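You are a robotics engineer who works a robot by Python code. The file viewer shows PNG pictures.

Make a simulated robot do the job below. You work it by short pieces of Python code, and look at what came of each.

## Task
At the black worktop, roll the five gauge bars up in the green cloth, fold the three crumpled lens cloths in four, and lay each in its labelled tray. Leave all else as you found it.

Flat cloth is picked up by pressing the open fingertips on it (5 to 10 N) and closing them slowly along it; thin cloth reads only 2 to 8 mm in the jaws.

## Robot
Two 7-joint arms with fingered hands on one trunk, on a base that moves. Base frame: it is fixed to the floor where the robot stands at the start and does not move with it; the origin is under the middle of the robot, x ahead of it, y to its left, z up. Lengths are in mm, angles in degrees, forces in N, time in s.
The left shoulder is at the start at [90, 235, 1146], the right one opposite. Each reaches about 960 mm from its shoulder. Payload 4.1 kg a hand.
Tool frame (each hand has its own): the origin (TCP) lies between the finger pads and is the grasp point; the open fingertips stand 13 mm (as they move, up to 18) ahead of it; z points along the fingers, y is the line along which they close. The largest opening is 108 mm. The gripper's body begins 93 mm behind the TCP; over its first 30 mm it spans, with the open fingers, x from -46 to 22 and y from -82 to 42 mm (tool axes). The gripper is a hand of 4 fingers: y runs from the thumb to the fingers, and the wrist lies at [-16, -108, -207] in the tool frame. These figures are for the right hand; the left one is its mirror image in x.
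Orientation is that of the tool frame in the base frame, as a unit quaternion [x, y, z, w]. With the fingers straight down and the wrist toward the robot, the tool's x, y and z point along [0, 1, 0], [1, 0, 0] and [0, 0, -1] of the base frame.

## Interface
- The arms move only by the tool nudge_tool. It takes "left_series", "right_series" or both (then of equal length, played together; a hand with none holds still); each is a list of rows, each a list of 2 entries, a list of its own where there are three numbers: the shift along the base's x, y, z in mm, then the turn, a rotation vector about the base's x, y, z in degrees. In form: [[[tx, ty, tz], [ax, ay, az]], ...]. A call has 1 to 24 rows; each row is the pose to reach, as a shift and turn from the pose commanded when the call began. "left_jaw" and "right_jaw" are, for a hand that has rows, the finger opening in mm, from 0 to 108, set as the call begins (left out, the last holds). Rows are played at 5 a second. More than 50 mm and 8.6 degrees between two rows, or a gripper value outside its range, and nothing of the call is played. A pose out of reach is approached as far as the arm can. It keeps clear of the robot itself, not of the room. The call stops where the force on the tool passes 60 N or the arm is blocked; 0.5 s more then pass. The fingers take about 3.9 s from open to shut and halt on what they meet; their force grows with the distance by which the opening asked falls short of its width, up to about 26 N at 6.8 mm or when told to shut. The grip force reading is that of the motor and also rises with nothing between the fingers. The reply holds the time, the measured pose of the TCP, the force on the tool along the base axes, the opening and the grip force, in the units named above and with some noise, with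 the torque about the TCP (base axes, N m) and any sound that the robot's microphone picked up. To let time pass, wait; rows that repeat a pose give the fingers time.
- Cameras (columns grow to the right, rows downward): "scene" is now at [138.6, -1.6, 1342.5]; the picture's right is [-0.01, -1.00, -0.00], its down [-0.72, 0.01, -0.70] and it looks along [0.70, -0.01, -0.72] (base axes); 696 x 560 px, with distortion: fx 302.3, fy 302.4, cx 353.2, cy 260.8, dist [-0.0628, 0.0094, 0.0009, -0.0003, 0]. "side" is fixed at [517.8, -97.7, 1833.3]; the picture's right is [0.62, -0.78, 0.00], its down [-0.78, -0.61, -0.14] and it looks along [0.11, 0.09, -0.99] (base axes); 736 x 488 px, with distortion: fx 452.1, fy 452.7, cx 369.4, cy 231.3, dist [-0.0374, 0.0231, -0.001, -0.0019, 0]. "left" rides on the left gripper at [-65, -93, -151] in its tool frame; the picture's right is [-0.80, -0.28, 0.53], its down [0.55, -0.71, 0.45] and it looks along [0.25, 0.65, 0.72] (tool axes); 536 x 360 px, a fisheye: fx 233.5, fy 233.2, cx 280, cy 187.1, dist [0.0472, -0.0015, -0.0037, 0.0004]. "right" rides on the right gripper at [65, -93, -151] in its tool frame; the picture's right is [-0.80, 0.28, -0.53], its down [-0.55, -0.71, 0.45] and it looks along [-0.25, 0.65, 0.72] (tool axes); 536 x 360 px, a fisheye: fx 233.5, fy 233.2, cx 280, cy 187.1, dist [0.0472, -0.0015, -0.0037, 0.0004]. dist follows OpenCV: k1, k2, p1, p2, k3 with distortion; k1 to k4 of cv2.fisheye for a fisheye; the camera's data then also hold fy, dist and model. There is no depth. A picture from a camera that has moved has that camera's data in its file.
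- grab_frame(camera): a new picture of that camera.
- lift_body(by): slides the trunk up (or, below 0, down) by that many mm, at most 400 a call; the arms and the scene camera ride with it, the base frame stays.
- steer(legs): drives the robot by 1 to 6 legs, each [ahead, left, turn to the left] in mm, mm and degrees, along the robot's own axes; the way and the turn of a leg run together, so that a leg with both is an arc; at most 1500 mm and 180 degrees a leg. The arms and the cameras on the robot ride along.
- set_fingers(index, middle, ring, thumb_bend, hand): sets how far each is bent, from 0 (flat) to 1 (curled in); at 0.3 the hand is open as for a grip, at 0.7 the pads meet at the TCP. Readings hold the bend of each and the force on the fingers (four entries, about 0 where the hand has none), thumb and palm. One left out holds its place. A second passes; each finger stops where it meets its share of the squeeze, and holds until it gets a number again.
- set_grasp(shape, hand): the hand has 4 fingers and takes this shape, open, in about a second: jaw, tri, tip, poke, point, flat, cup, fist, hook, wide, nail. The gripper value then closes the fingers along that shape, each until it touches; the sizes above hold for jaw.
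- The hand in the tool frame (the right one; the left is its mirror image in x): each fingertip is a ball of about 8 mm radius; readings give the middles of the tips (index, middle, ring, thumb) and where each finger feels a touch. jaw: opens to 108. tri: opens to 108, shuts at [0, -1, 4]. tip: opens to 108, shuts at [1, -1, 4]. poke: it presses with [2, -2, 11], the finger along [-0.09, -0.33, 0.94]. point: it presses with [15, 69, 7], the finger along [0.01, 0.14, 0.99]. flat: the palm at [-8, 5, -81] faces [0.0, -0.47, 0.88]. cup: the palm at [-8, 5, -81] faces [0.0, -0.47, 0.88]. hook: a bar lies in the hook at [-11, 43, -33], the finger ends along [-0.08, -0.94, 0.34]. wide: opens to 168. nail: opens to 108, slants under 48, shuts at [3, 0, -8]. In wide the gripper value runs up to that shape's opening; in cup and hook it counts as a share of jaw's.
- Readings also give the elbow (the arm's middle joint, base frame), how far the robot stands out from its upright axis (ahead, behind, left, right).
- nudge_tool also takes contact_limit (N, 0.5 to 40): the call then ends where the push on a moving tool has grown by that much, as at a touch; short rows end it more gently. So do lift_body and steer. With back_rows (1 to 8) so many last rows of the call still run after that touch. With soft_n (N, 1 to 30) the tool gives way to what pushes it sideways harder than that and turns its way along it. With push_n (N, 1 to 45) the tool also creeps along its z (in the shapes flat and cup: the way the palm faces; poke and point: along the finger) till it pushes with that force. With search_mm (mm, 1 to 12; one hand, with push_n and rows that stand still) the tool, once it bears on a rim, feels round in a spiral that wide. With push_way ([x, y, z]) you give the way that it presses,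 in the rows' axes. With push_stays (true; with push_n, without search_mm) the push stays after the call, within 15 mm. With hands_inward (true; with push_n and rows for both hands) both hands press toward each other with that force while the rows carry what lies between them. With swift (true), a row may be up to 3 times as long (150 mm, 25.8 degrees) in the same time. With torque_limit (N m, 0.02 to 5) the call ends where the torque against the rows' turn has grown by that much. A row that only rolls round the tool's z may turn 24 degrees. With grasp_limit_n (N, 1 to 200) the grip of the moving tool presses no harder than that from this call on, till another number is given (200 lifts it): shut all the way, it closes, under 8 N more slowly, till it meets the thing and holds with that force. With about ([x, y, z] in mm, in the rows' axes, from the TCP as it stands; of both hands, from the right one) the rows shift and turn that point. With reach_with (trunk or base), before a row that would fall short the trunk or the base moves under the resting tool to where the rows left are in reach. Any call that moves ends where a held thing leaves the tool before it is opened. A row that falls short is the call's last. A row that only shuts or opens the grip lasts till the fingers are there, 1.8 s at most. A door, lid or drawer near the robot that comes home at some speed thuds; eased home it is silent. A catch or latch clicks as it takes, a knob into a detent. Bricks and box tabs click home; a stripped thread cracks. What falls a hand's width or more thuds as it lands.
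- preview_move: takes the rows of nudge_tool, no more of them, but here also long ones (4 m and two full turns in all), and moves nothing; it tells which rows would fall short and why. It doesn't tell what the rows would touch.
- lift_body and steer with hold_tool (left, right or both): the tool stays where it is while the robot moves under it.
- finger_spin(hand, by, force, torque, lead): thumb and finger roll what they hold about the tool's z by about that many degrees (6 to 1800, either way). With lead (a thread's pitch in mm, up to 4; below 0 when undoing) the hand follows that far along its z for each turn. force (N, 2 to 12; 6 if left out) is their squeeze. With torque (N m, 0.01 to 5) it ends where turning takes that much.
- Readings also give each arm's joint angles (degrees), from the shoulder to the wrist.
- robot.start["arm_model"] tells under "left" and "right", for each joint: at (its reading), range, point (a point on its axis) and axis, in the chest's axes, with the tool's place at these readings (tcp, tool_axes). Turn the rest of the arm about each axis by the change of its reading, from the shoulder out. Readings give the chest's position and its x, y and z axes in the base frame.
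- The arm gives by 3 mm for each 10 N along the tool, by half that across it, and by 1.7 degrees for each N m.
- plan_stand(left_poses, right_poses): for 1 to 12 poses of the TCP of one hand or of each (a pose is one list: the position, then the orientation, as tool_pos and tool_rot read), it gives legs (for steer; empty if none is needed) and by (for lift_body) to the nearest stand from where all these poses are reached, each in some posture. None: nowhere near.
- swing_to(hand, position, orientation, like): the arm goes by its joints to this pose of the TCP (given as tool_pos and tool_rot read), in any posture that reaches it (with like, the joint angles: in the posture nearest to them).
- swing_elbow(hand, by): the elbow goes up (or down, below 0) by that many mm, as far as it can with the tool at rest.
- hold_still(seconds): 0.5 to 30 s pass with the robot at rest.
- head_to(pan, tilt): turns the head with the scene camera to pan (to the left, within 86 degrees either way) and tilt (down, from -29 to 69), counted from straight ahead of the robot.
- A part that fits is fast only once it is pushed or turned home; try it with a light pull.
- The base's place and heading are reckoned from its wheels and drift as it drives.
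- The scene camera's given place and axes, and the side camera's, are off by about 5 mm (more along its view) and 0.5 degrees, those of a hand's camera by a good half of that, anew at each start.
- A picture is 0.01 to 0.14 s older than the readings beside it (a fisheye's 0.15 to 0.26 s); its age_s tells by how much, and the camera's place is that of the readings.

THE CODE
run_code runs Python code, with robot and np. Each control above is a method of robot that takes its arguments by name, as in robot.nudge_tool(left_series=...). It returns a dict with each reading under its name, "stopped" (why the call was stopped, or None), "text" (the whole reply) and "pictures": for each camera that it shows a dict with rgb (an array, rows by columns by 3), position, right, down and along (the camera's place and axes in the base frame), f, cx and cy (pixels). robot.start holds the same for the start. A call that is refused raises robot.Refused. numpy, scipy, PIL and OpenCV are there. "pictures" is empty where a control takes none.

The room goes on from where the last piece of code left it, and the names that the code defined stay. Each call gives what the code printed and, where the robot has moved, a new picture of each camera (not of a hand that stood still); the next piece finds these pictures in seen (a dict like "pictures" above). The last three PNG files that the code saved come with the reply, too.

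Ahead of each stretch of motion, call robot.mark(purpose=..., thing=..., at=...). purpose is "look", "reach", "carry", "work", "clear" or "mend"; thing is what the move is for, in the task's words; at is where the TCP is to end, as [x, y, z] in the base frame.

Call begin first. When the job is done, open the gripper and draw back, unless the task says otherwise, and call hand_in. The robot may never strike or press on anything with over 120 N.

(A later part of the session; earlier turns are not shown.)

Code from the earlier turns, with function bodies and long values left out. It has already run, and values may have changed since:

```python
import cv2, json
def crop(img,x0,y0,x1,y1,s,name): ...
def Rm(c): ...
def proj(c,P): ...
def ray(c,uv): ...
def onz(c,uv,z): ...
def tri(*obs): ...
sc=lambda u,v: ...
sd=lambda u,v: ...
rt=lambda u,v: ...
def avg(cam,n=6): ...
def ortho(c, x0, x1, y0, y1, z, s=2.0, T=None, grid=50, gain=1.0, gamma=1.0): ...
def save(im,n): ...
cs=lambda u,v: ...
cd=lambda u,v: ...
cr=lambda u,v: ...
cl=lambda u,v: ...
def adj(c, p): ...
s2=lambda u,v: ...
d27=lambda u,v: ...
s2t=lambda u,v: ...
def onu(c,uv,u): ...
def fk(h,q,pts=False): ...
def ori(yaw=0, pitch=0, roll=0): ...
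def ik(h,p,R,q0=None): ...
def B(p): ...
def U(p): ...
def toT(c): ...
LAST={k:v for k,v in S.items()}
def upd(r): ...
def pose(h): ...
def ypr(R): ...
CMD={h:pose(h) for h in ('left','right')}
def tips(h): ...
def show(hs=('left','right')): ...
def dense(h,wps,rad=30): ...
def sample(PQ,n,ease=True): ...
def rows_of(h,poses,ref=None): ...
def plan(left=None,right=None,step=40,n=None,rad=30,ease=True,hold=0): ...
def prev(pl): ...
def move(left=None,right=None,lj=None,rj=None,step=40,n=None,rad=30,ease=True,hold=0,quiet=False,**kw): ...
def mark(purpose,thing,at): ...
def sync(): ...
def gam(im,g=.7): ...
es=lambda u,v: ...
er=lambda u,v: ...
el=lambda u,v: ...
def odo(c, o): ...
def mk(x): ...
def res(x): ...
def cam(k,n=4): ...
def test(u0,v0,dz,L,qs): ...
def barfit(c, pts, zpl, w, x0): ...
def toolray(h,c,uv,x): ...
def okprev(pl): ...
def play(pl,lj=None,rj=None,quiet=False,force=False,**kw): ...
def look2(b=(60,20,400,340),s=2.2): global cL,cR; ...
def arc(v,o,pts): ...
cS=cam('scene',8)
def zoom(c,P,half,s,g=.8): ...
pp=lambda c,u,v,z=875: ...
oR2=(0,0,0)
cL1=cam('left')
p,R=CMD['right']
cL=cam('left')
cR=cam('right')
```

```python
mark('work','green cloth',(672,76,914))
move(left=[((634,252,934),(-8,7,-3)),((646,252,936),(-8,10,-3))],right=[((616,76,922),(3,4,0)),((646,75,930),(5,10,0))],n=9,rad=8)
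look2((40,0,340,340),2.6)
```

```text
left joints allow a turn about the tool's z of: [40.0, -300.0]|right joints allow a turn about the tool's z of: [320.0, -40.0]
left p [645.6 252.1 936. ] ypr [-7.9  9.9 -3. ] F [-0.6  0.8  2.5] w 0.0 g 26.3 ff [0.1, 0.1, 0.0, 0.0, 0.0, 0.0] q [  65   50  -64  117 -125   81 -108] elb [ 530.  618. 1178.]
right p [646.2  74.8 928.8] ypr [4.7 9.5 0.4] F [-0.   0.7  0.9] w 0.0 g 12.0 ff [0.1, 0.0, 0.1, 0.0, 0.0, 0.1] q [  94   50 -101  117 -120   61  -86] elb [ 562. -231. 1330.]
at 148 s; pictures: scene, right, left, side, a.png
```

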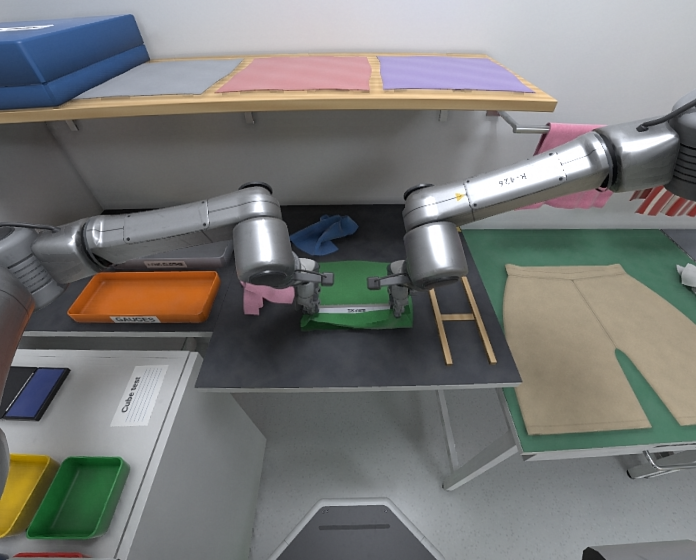

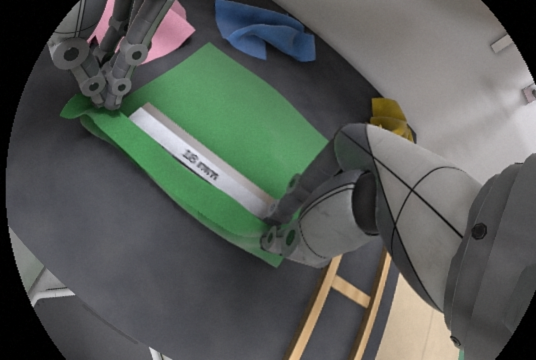

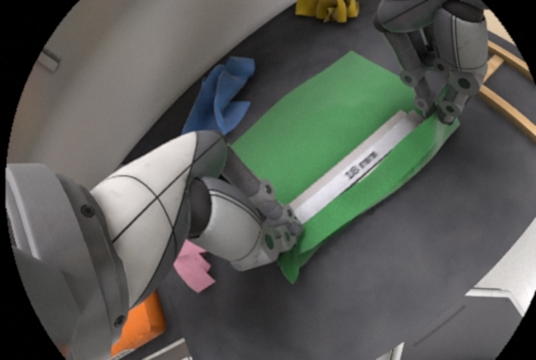

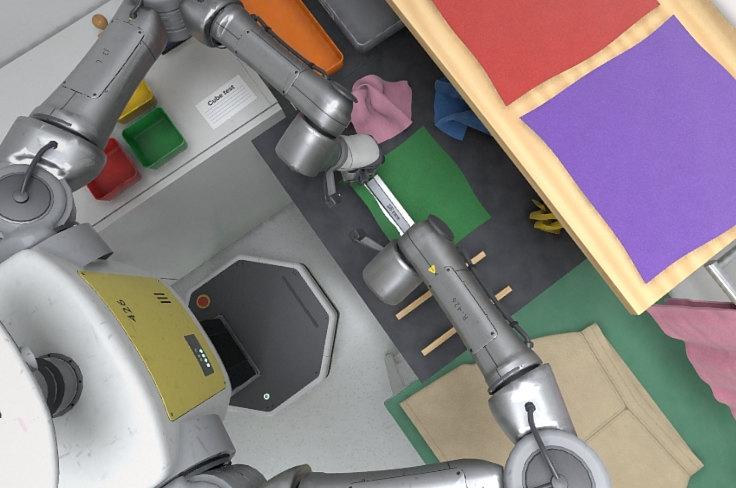

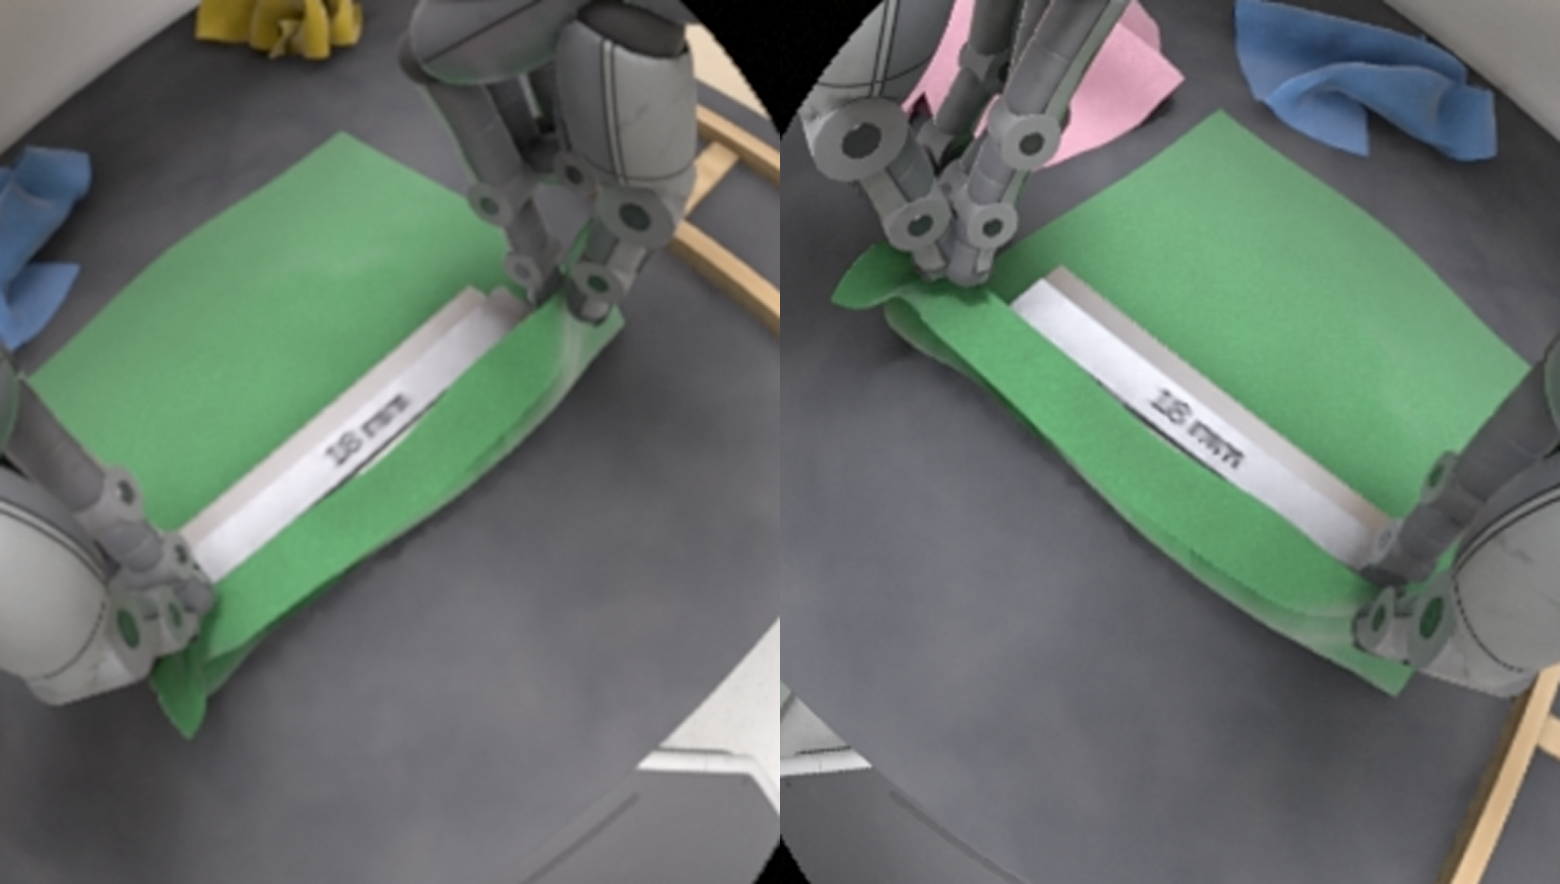

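```python
move(left=[((665,252,932),(-8,18,-3)),((682,252,920),(-8,25,-3))],right=[((665,74,928),(5,18,0)),((682,73,918),(5,25,0))],n=8,rad=8)
look2((40,0,340,340),2.6)
cS=cam('scene'); save(zoom(cS,(670,160,890),70,8,.7),'b.png')
```

```text
left joints allow a turn about the tool's z of: [30.0, -320.0]|right joints allow a turn about the tool's z of: [320.0, -30.0]
left p [681.3 252.4 919.9] ypr [-8.  24.9 -2.9] F [-0.6  4.1  2.2] w 0.0 g 25.8 ff [0.0, 0.0, 0.0, 0.0, 0.1, 0.1] q [  66   45  -65   97 -110   81 -123] elb [ 546.  589. 1172.]
right p [681.6  72.6 916.2] ypr [ 4.7 24.6  0.3] F [ 1.   0.9 -1.1] w 0.0 g 11.7 ff [0.0, 0.0, 0.0, 0.1, 0.1, 0.1] q [  91   48 -102   97  -96   57 -114] elb [ 569. -221. 1310.]
at 150 s; pictures: scene, right, left, side, a.png, b.png
```

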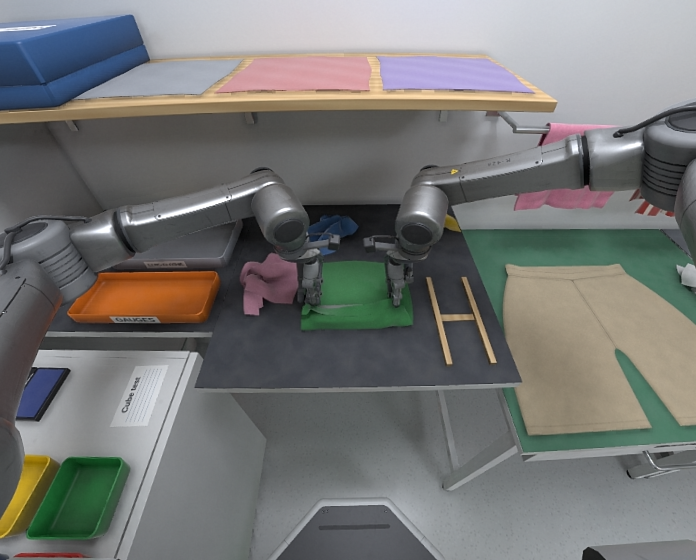

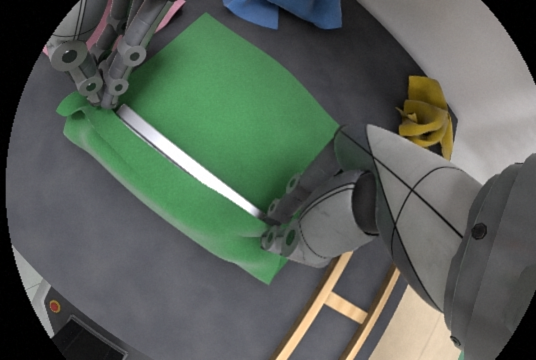

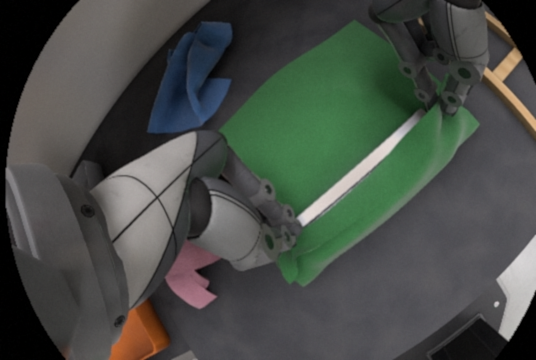

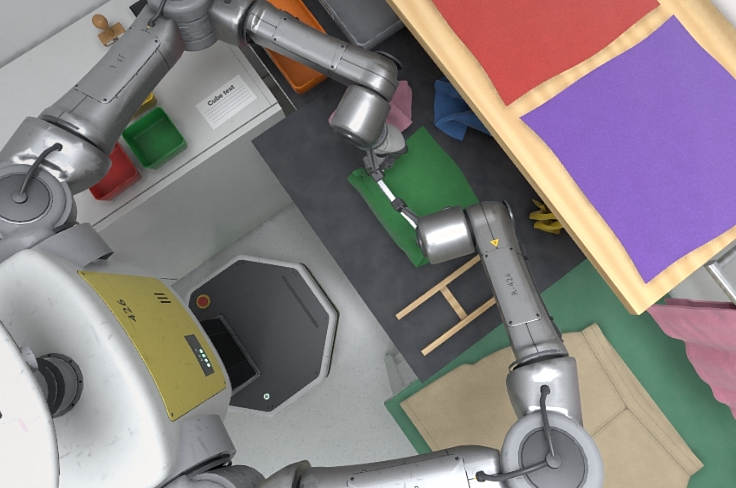

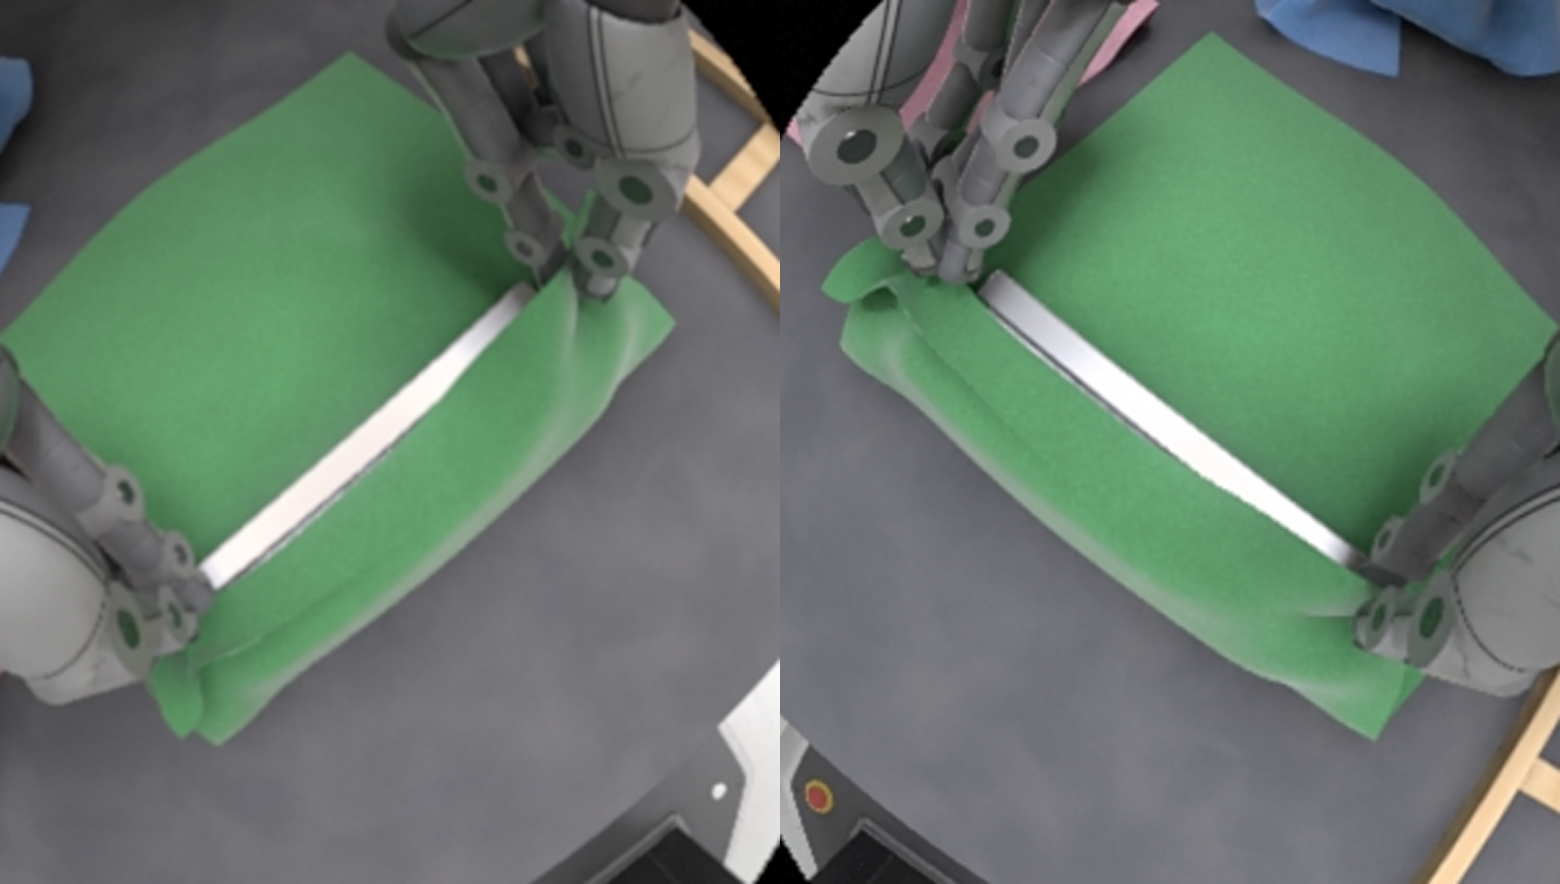

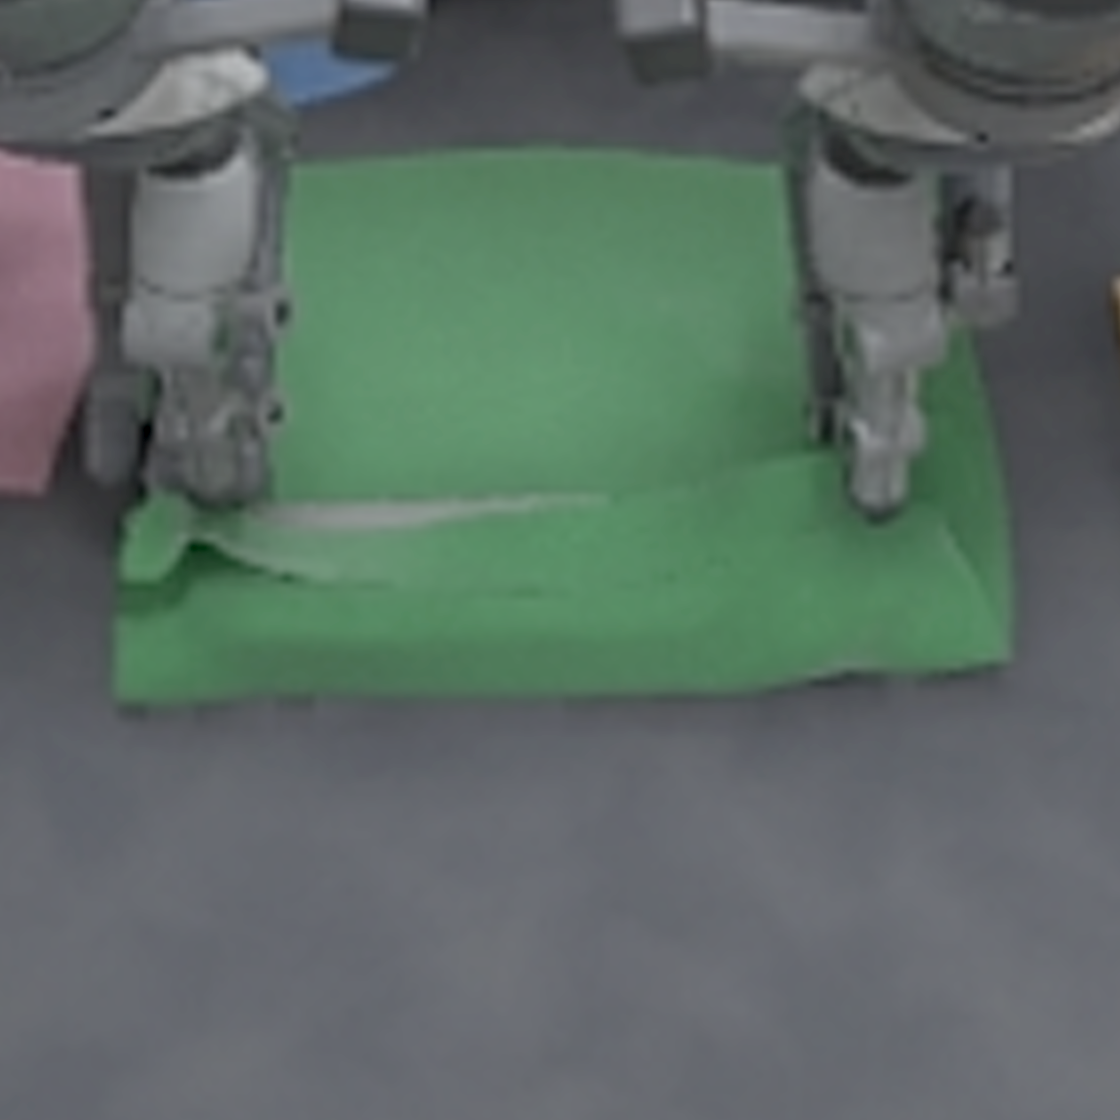

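```python
mark('work','green cloth',(698,73,905))
move(left=[((694,252,914),(-8,28,-3)),((701,252,905),(-8,30,-3))],right=[((692,72,912),(5,28,0)),((698,72,904),(5,30,0))],n=7,rad=4)
look2((40,0,340,340),2.6)
cS=cam('scene'); save(zoom(cS,(670,160,890),70,8,.7),'b.png')
```

```text
left joints allow a turn about the tool's z of: [30.0, -120.0]|right joints allow a turn about the tool's z of: [130.0, -30.0]
left p [701.2 251.9 904.5] ypr [-8.2 29.9 -3.1] F [-1.5  2.5  2.7] w 0.0 g 25.7 ff [0.1, 0.0, 0.1, 0.1, 0.0, 0.0] q [  66   42  -66   87 -107   81 -130] elb [ 554.  570. 1163.]
right p [698.   71.9 902.9] ypr [ 4.6 30.   0.1] F [0.2 1.1 0.6] w 0.0 g 11.7 ff [0.0, 0.1, 0.0, 0.0, 0.1, 0.0] q [  89   45 -101   88  -88   59 -123] elb [ 576. -212. 1288.]
at 152 s; pictures: scene, right, left, side, a.png, b.png
```

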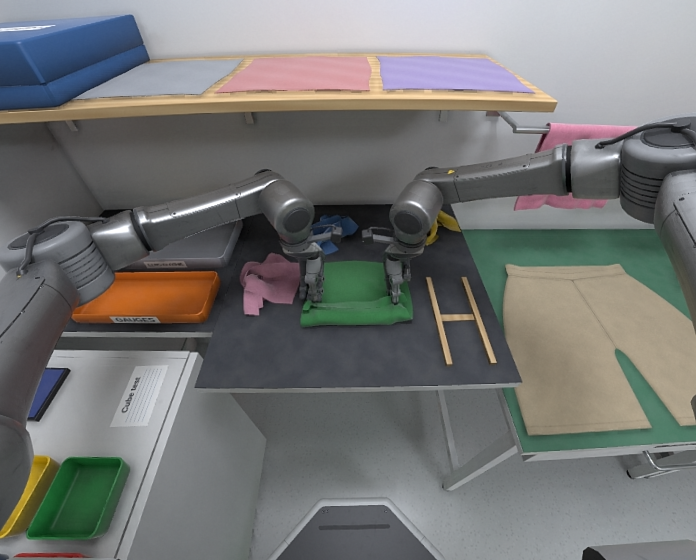

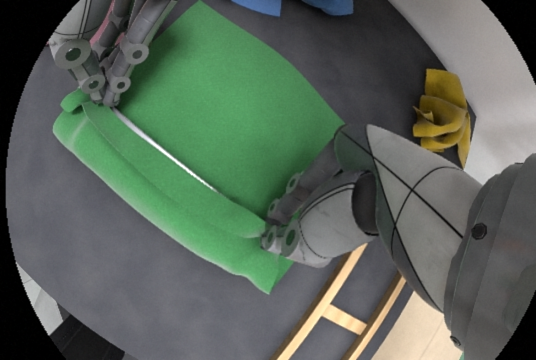

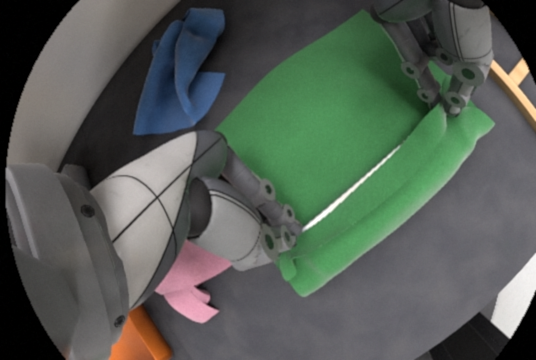

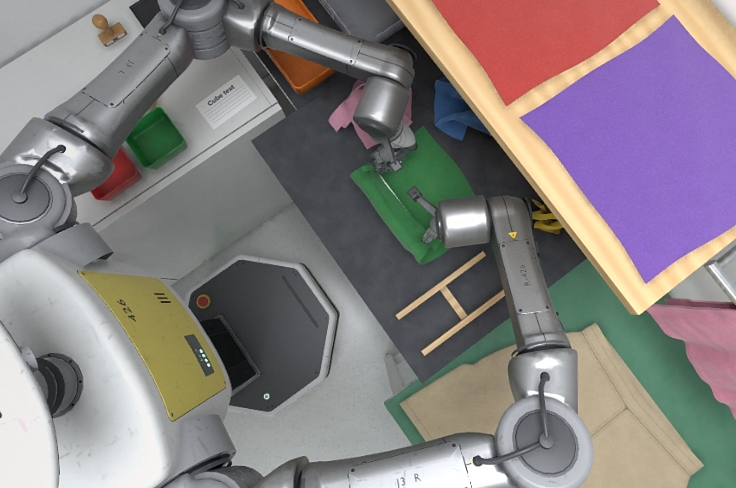

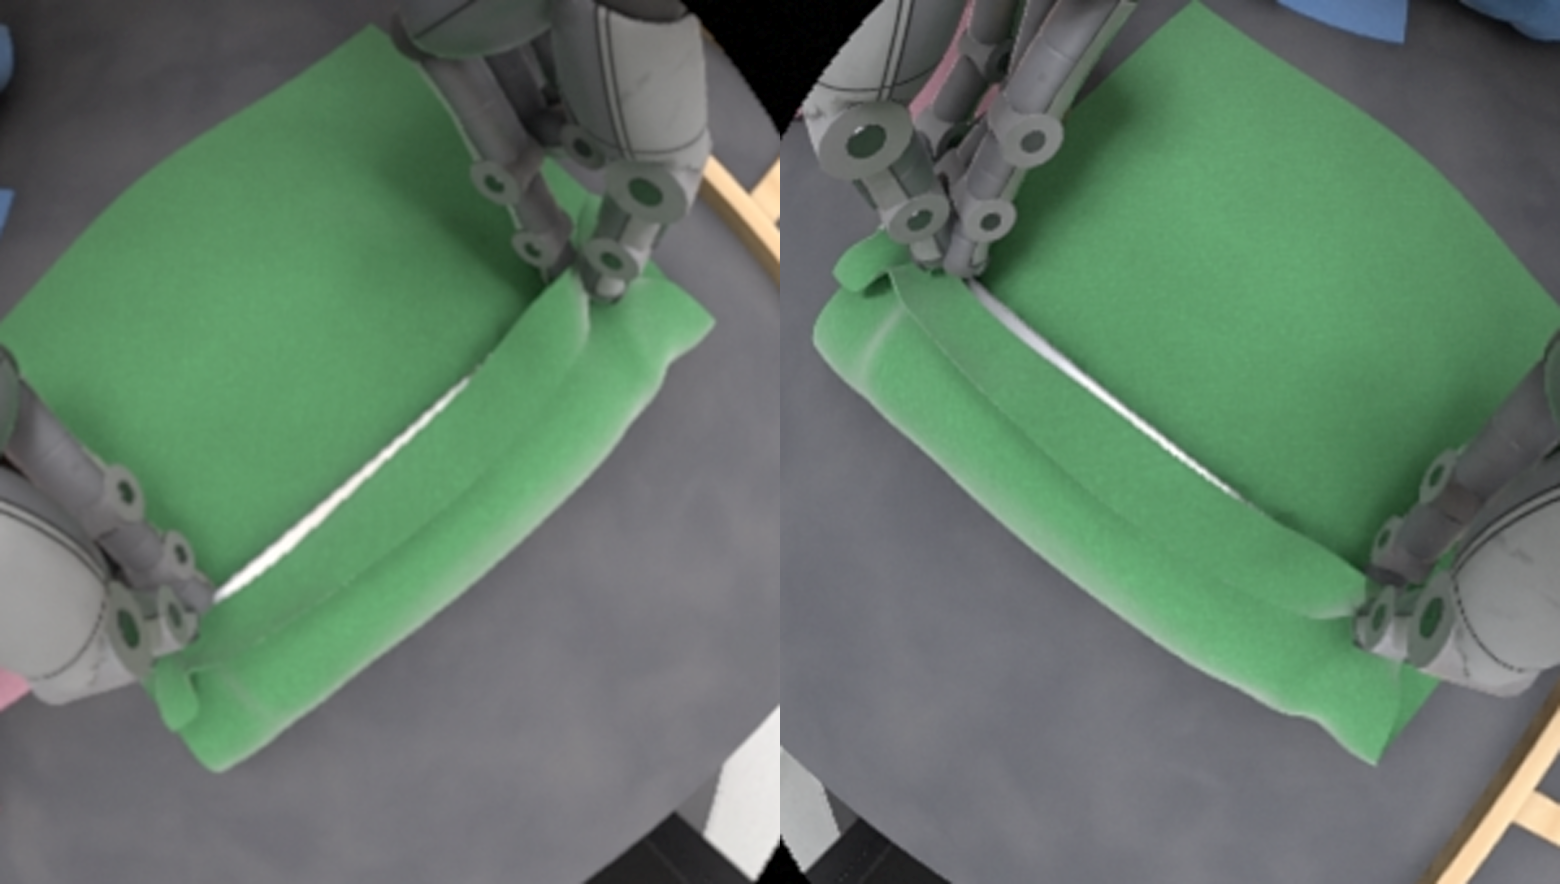

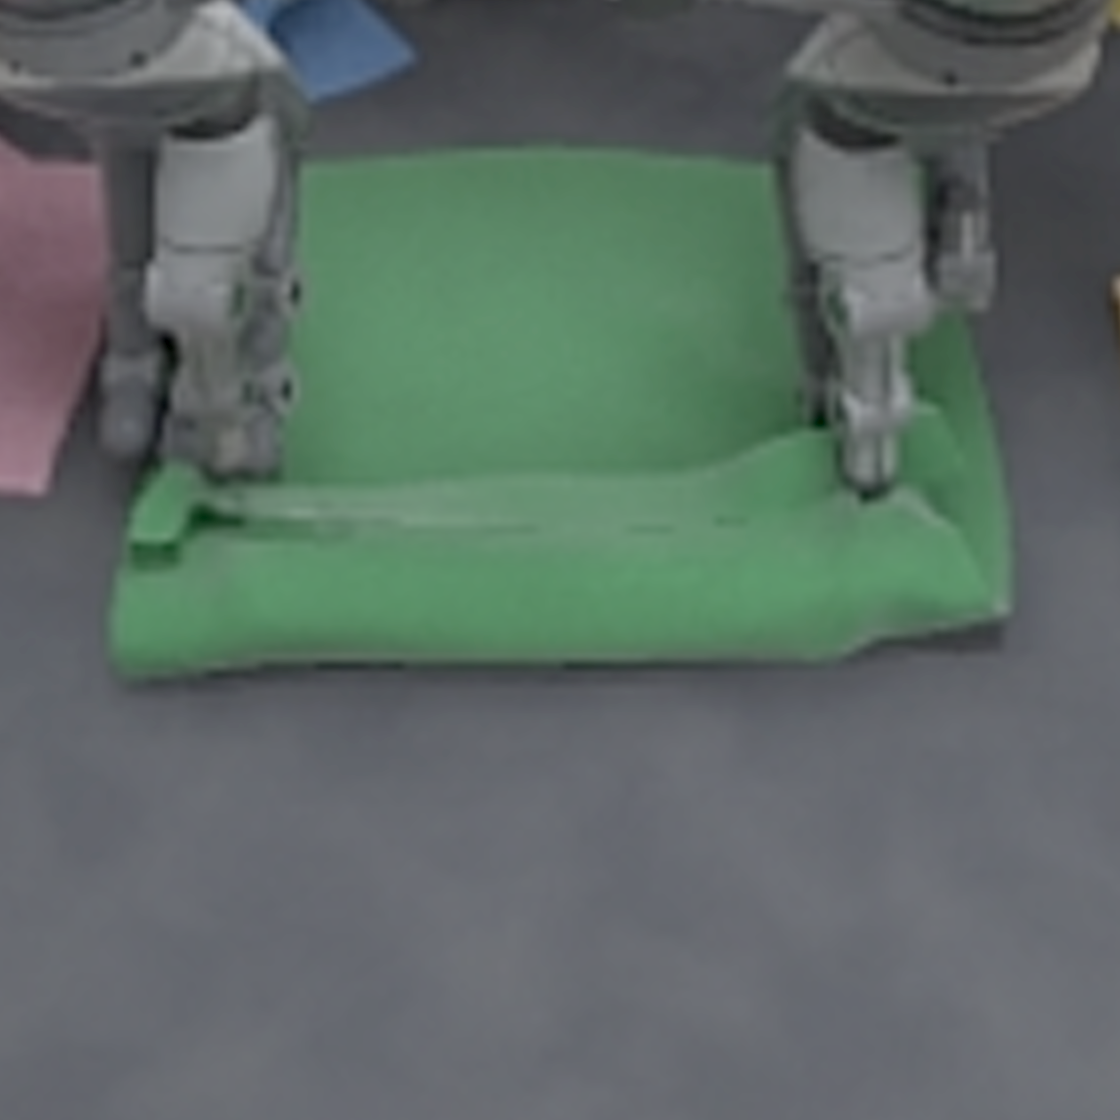

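```python
move(left=[((711,252,895),(-8,30,-3))],right=[((705,72,895),(5,30,0))],n=5)
cS=cam('scene'); z1=zoom(cS,(670,160,890),70,5.5,.7)
mark('clear','green cloth',(730,72,935))
move(left=[((722,252,899),(-8,25,-3))],right=[((716,72,899),(5,25,0))],n=5,lj=26,rj=26,ease=False,quiet=True)
move(left=[((728,252,935),(-8,12,-3))],right=[((724,72,935),(5,12,0))],n=5)
look2((40,0,340,340),2.6)
cS=cam('scene'); save(np.hstack([z1,zoom(cS,(670,160,890),70,5.5,.7)]),'b.png')
```

```text
left joints allow a turn about the tool's z of: [30.0, -110.0]|right joints allow a turn about the tool's z of: [120.0, -30.0]
left p [710.5 251.7 895. ] ypr [-8.1 29.9 -3.1] F [-2.2  0.1  2.7] w 0.0 g 26.4 ff [0.0, 0.0, 0.0, 0.0, 0.1, 0.0] q [  66   41  -66   84 -107   80 -132] elb [ 556.  565. 1159.]
right p [705.4  72.6 899.3] ypr [ 4.9 30.4  0.5] F [ 0.   1.  14.3] w 0.0 g 11.9 ff [0.0, 0.1, 0.0, 0.0, 11.0, 0.1] q [  88   44 -100   86  -87   59 -125] elb [ 578. -209. 1282.]
left joints allow a turn about the tool's z of: [30.0, -330.0]|right joints allow a turn about the tool's z of: [330.0, -40.0]
left p [729.2 252.5 934.3] ypr [-7.9 12.2 -2.9] F [-1.6  1.9 -1.6] w 24.5 g 0.0 ff [0.0, 0.0, 0.0, 0.1, 0.0, 0.0] q [  68   47  -64   99 -120   75 -121] elb [ 544.  597. 1184.]
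right p [724.1  71.8 933.9] ypr [ 4.9 12.   0. ] F [ 0.1  0.4 -2.1] w 28.3 g 0.0 ff [0.1, 0.0, 0.1, 0.0, 0.0, 0.0] q [  95   48 -103  100 -108   54 -104] elb [ 566. -220. 1332.]
at 158 s; pictures: scene, right, left, side, a.png, b.png
```

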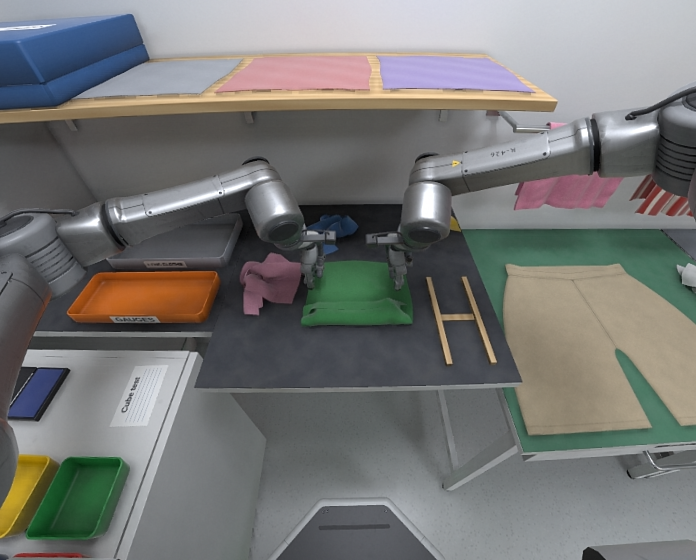

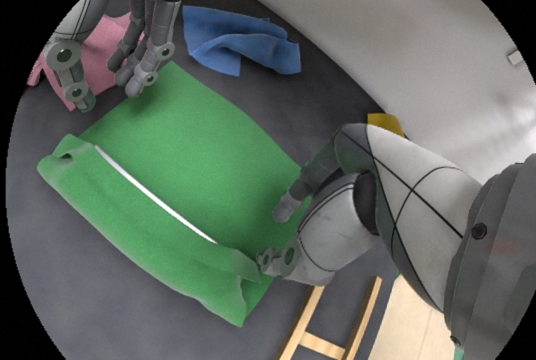

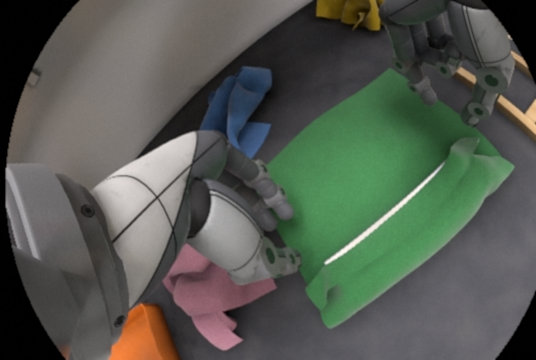

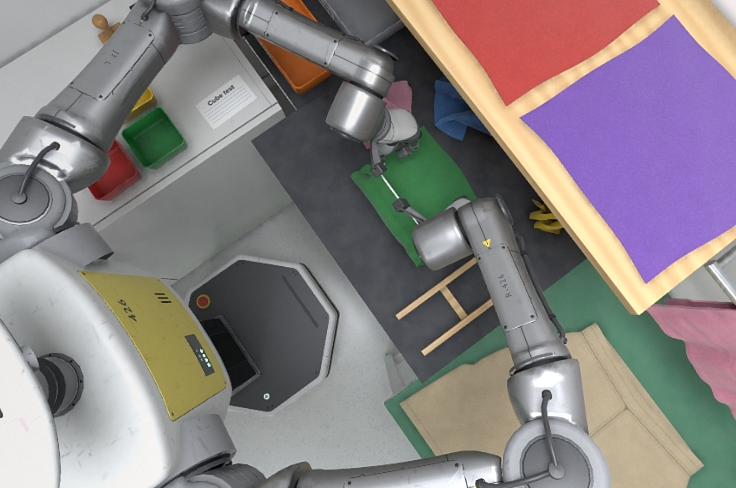

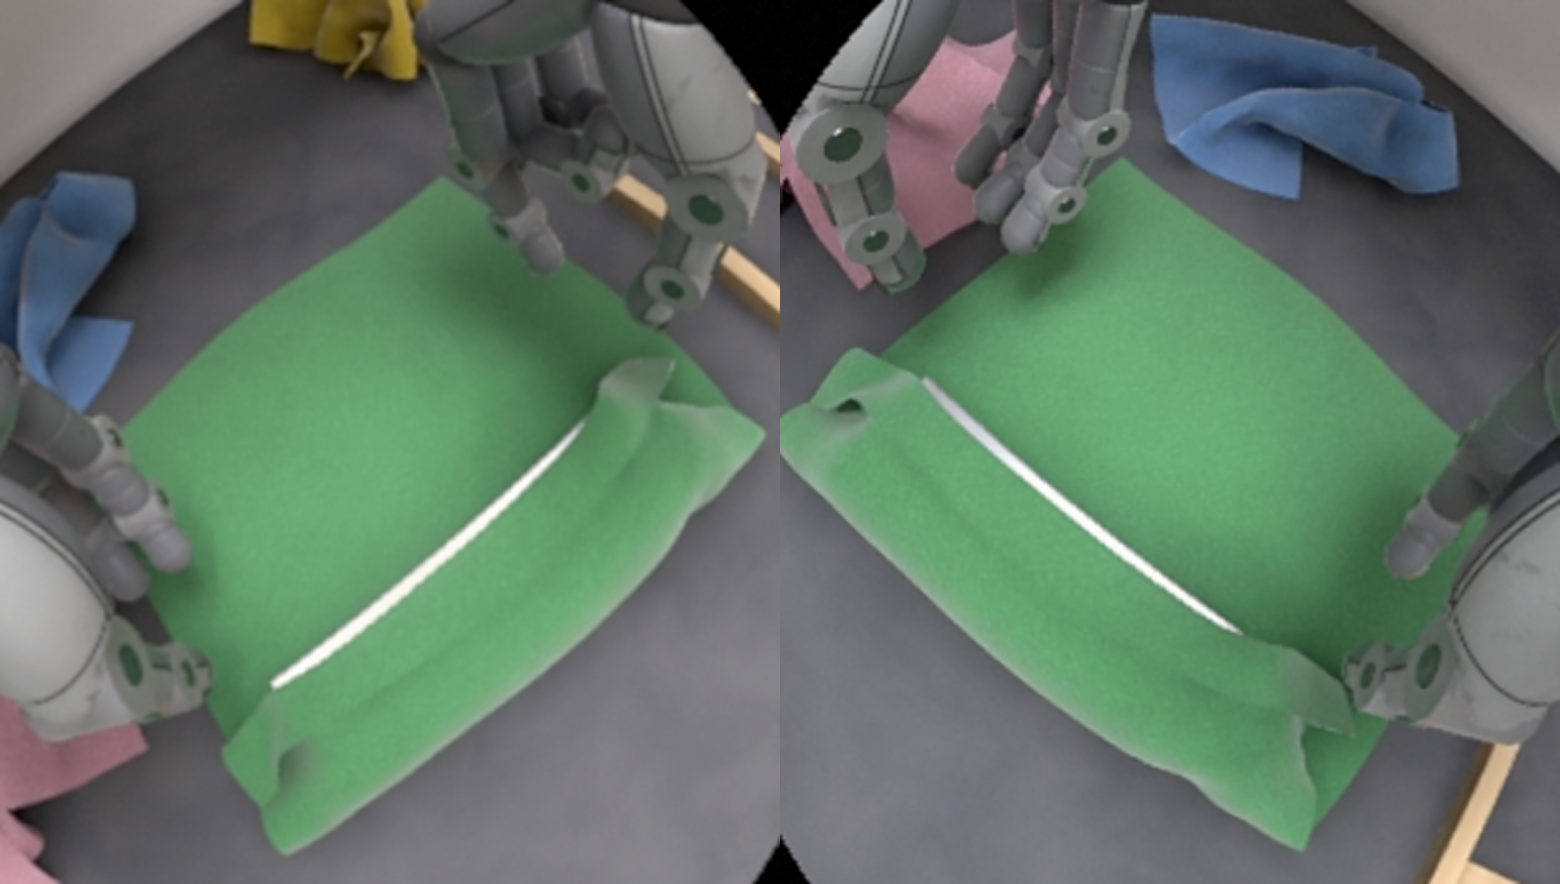

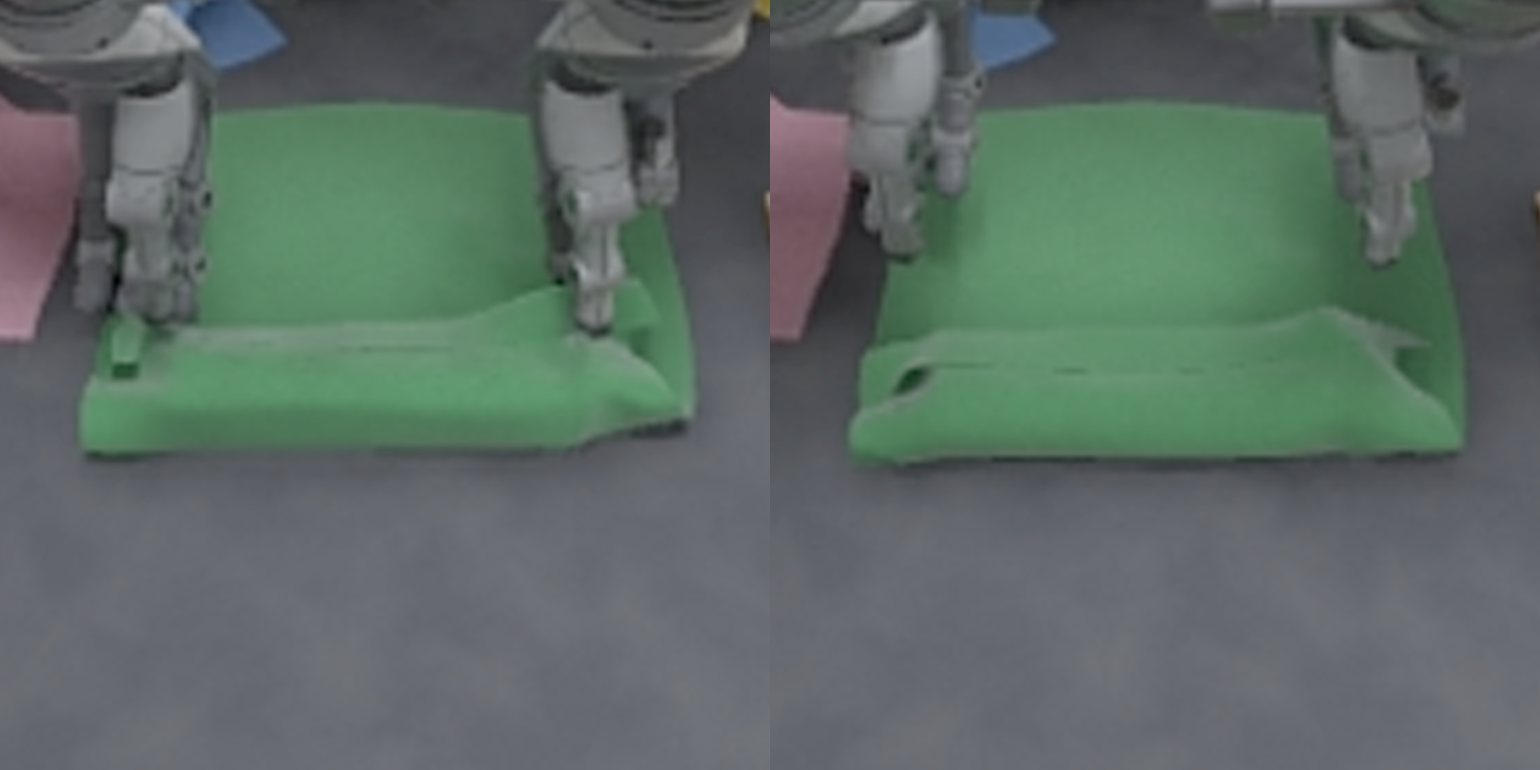

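```python
cD=cam('side')
save(np.vstack([ortho(c_,620,730,10,310,900,4.5,grid=10,gamma=.8) for c_ in (cL,cR)]),'a.png')
save(np.vstack([ortho(c_,620,730,10,310,900,4.5,grid=10,gamma=.8) for c_ in (cS,cD)]),'b.png')
save(np.hstack([ortho(c_,700,880,0,320,873.5,2.3,grid=20,gamma=.8) for c_ in (cL,cR)]),'c.png')
```

```text
at 158 s; pictures: a.png, b.png, c.png
```

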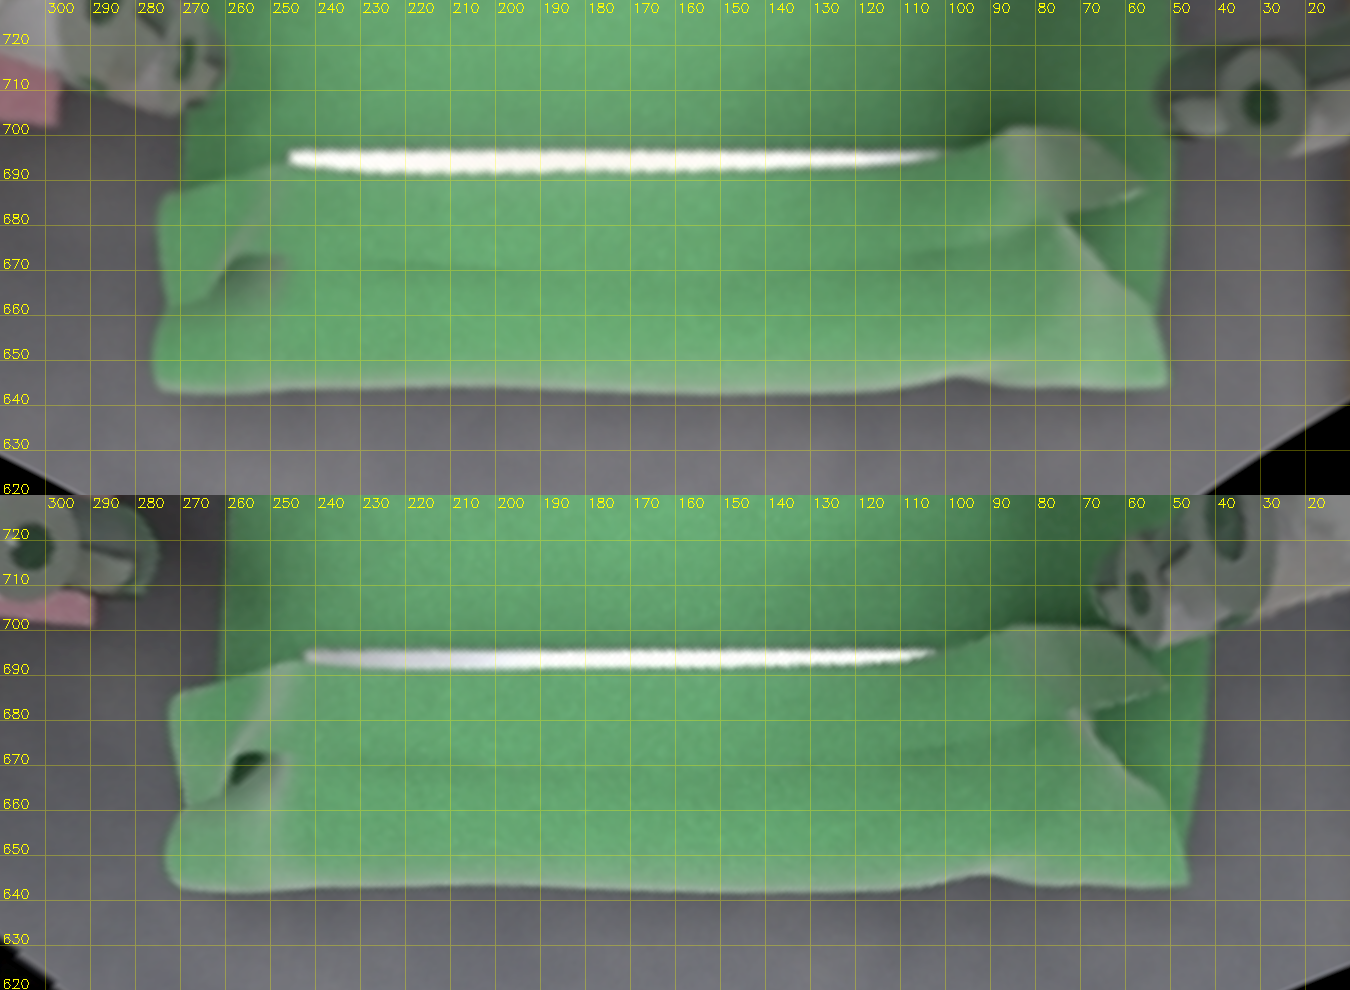

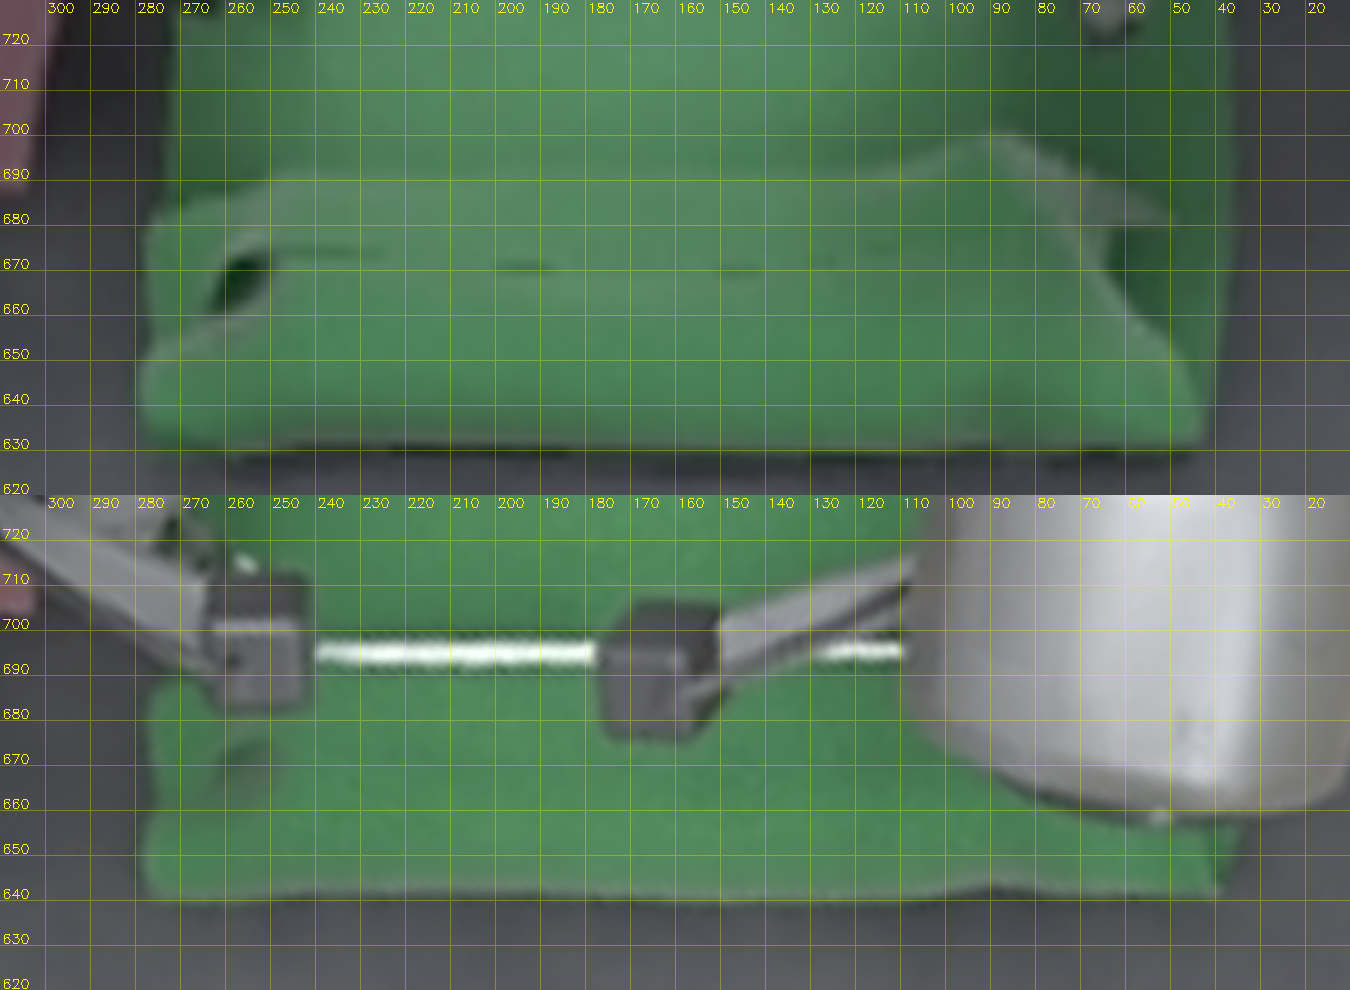

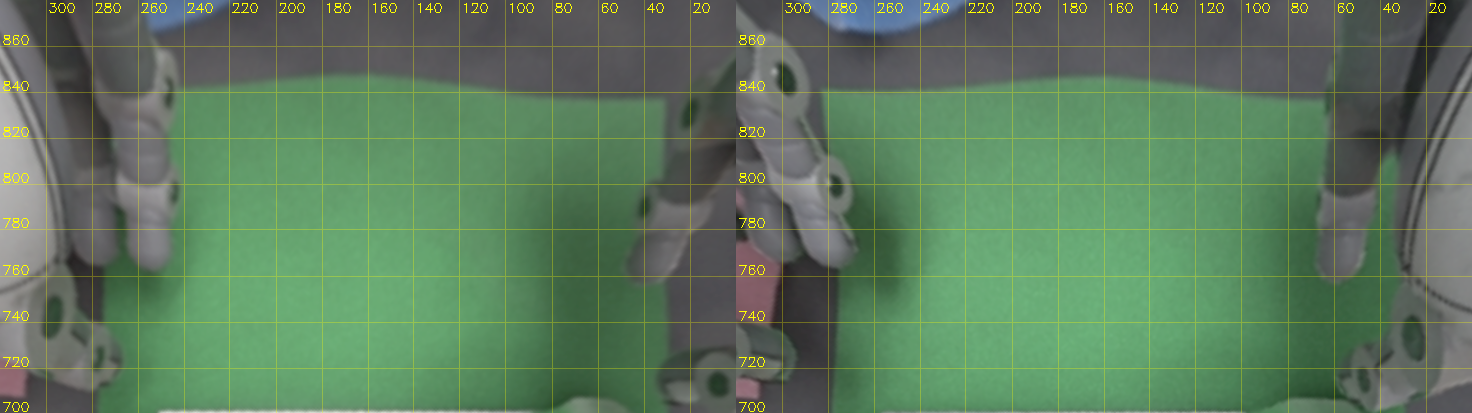

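```python
mark('reach','green cloth',(632,105,913))
r=upd(robot.set_grasp(shape='jaw',hand='right'))
oL=(-12,0,-3); oR=(12,0,3)
def tcp_for(o,tip,P): return np.array(P,float)-ori(*o)@np.array(tip,float)
pL=tcp_for(oL,(0,43,4),(673,208,912)); pR=tcp_for(oR,(0,43,4),(674,113,912)); print(pL,pR)
move(left=[(pL+[10,8,25],oL),(pL,oL)],right=[(pR+[10,-8,25],oR),(pR,oR)],lj=70,rj=70,rad=12,step=25,grasp_limit_n=200)
move(left=[(pL+[0,0,-2],oL)],right=[(pR+[0,0,-2],oR)],n=1,hold=6,push_n=4)
print(tips('left'),tips('right'))
look2((40,0,340,340),2.6)
```

```text
[631.  217.1 916. ] [632.  103.9 916. ]
left joints allow a turn about the tool's z of: [50.0, -40.0]|right joints allow a turn about the tool's z of: [40.0, -150.0]
left p [631.  217.3 916.4] ypr [-12.1   0.1  -3.1] F [0.1 2.4 0.8] w 68.7 g 0.0 ff [0.0, 0.0, 0.0, 0.0, 0.1, 0.0] q [  63   46  -67  124 -140   81 -102] elb [ 535.  599. 1153.]
right p [631.3 103.8 914.9] ypr [11.7 -0.1  3. ] F [0.1 1.6 0.3] w 70.6 g 0.0 ff [0.0, 0.0, 0.1, 0.0, 0.0, 0.0] q [  90   47 -100  125 -138   65  -76] elb [ 570. -221. 1305.]
left joints allow a turn about the tool's z of: [50.0, -40.0]|right joints allow a turn about the tool's z of: [40.0, -150.0]
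left p [631.8 217.2 910.4] ypr [-12.1   0.2  -3.1] F [-1.6  3.1  1.8] w 68.7 g 0.0 ff [0.0, 0.1, 0.0, 0.1, 0.0, 0.0] q [  62   46  -68  123 -141   81 -102] elb [ 534.  599. 1150.]
right p [631.8 104.  908.7] ypr [11.6 -0.4  3. ] F [ 0.7 -0.1  4.5] w 70.6 g 0.1 ff [0.0, 0.0, 0.1, 0.1, 0.0, 0.0] q [  90   47 -100  124 -139   65  -76] elb [ 572. -219. 1299.]
[[670.  199.6 906.6]
 [675.1 219.  905.5]
 [679.4 234.3 908.9]
 [590.3 230.  908. ]] [[673.  120.9 905.9]
 [676.  102.6 904.4]
 [680.   85.5 907.8]
 [591.   91.  905.3]]
at 162 s; pictures: scene, right, left, side, a.png
```

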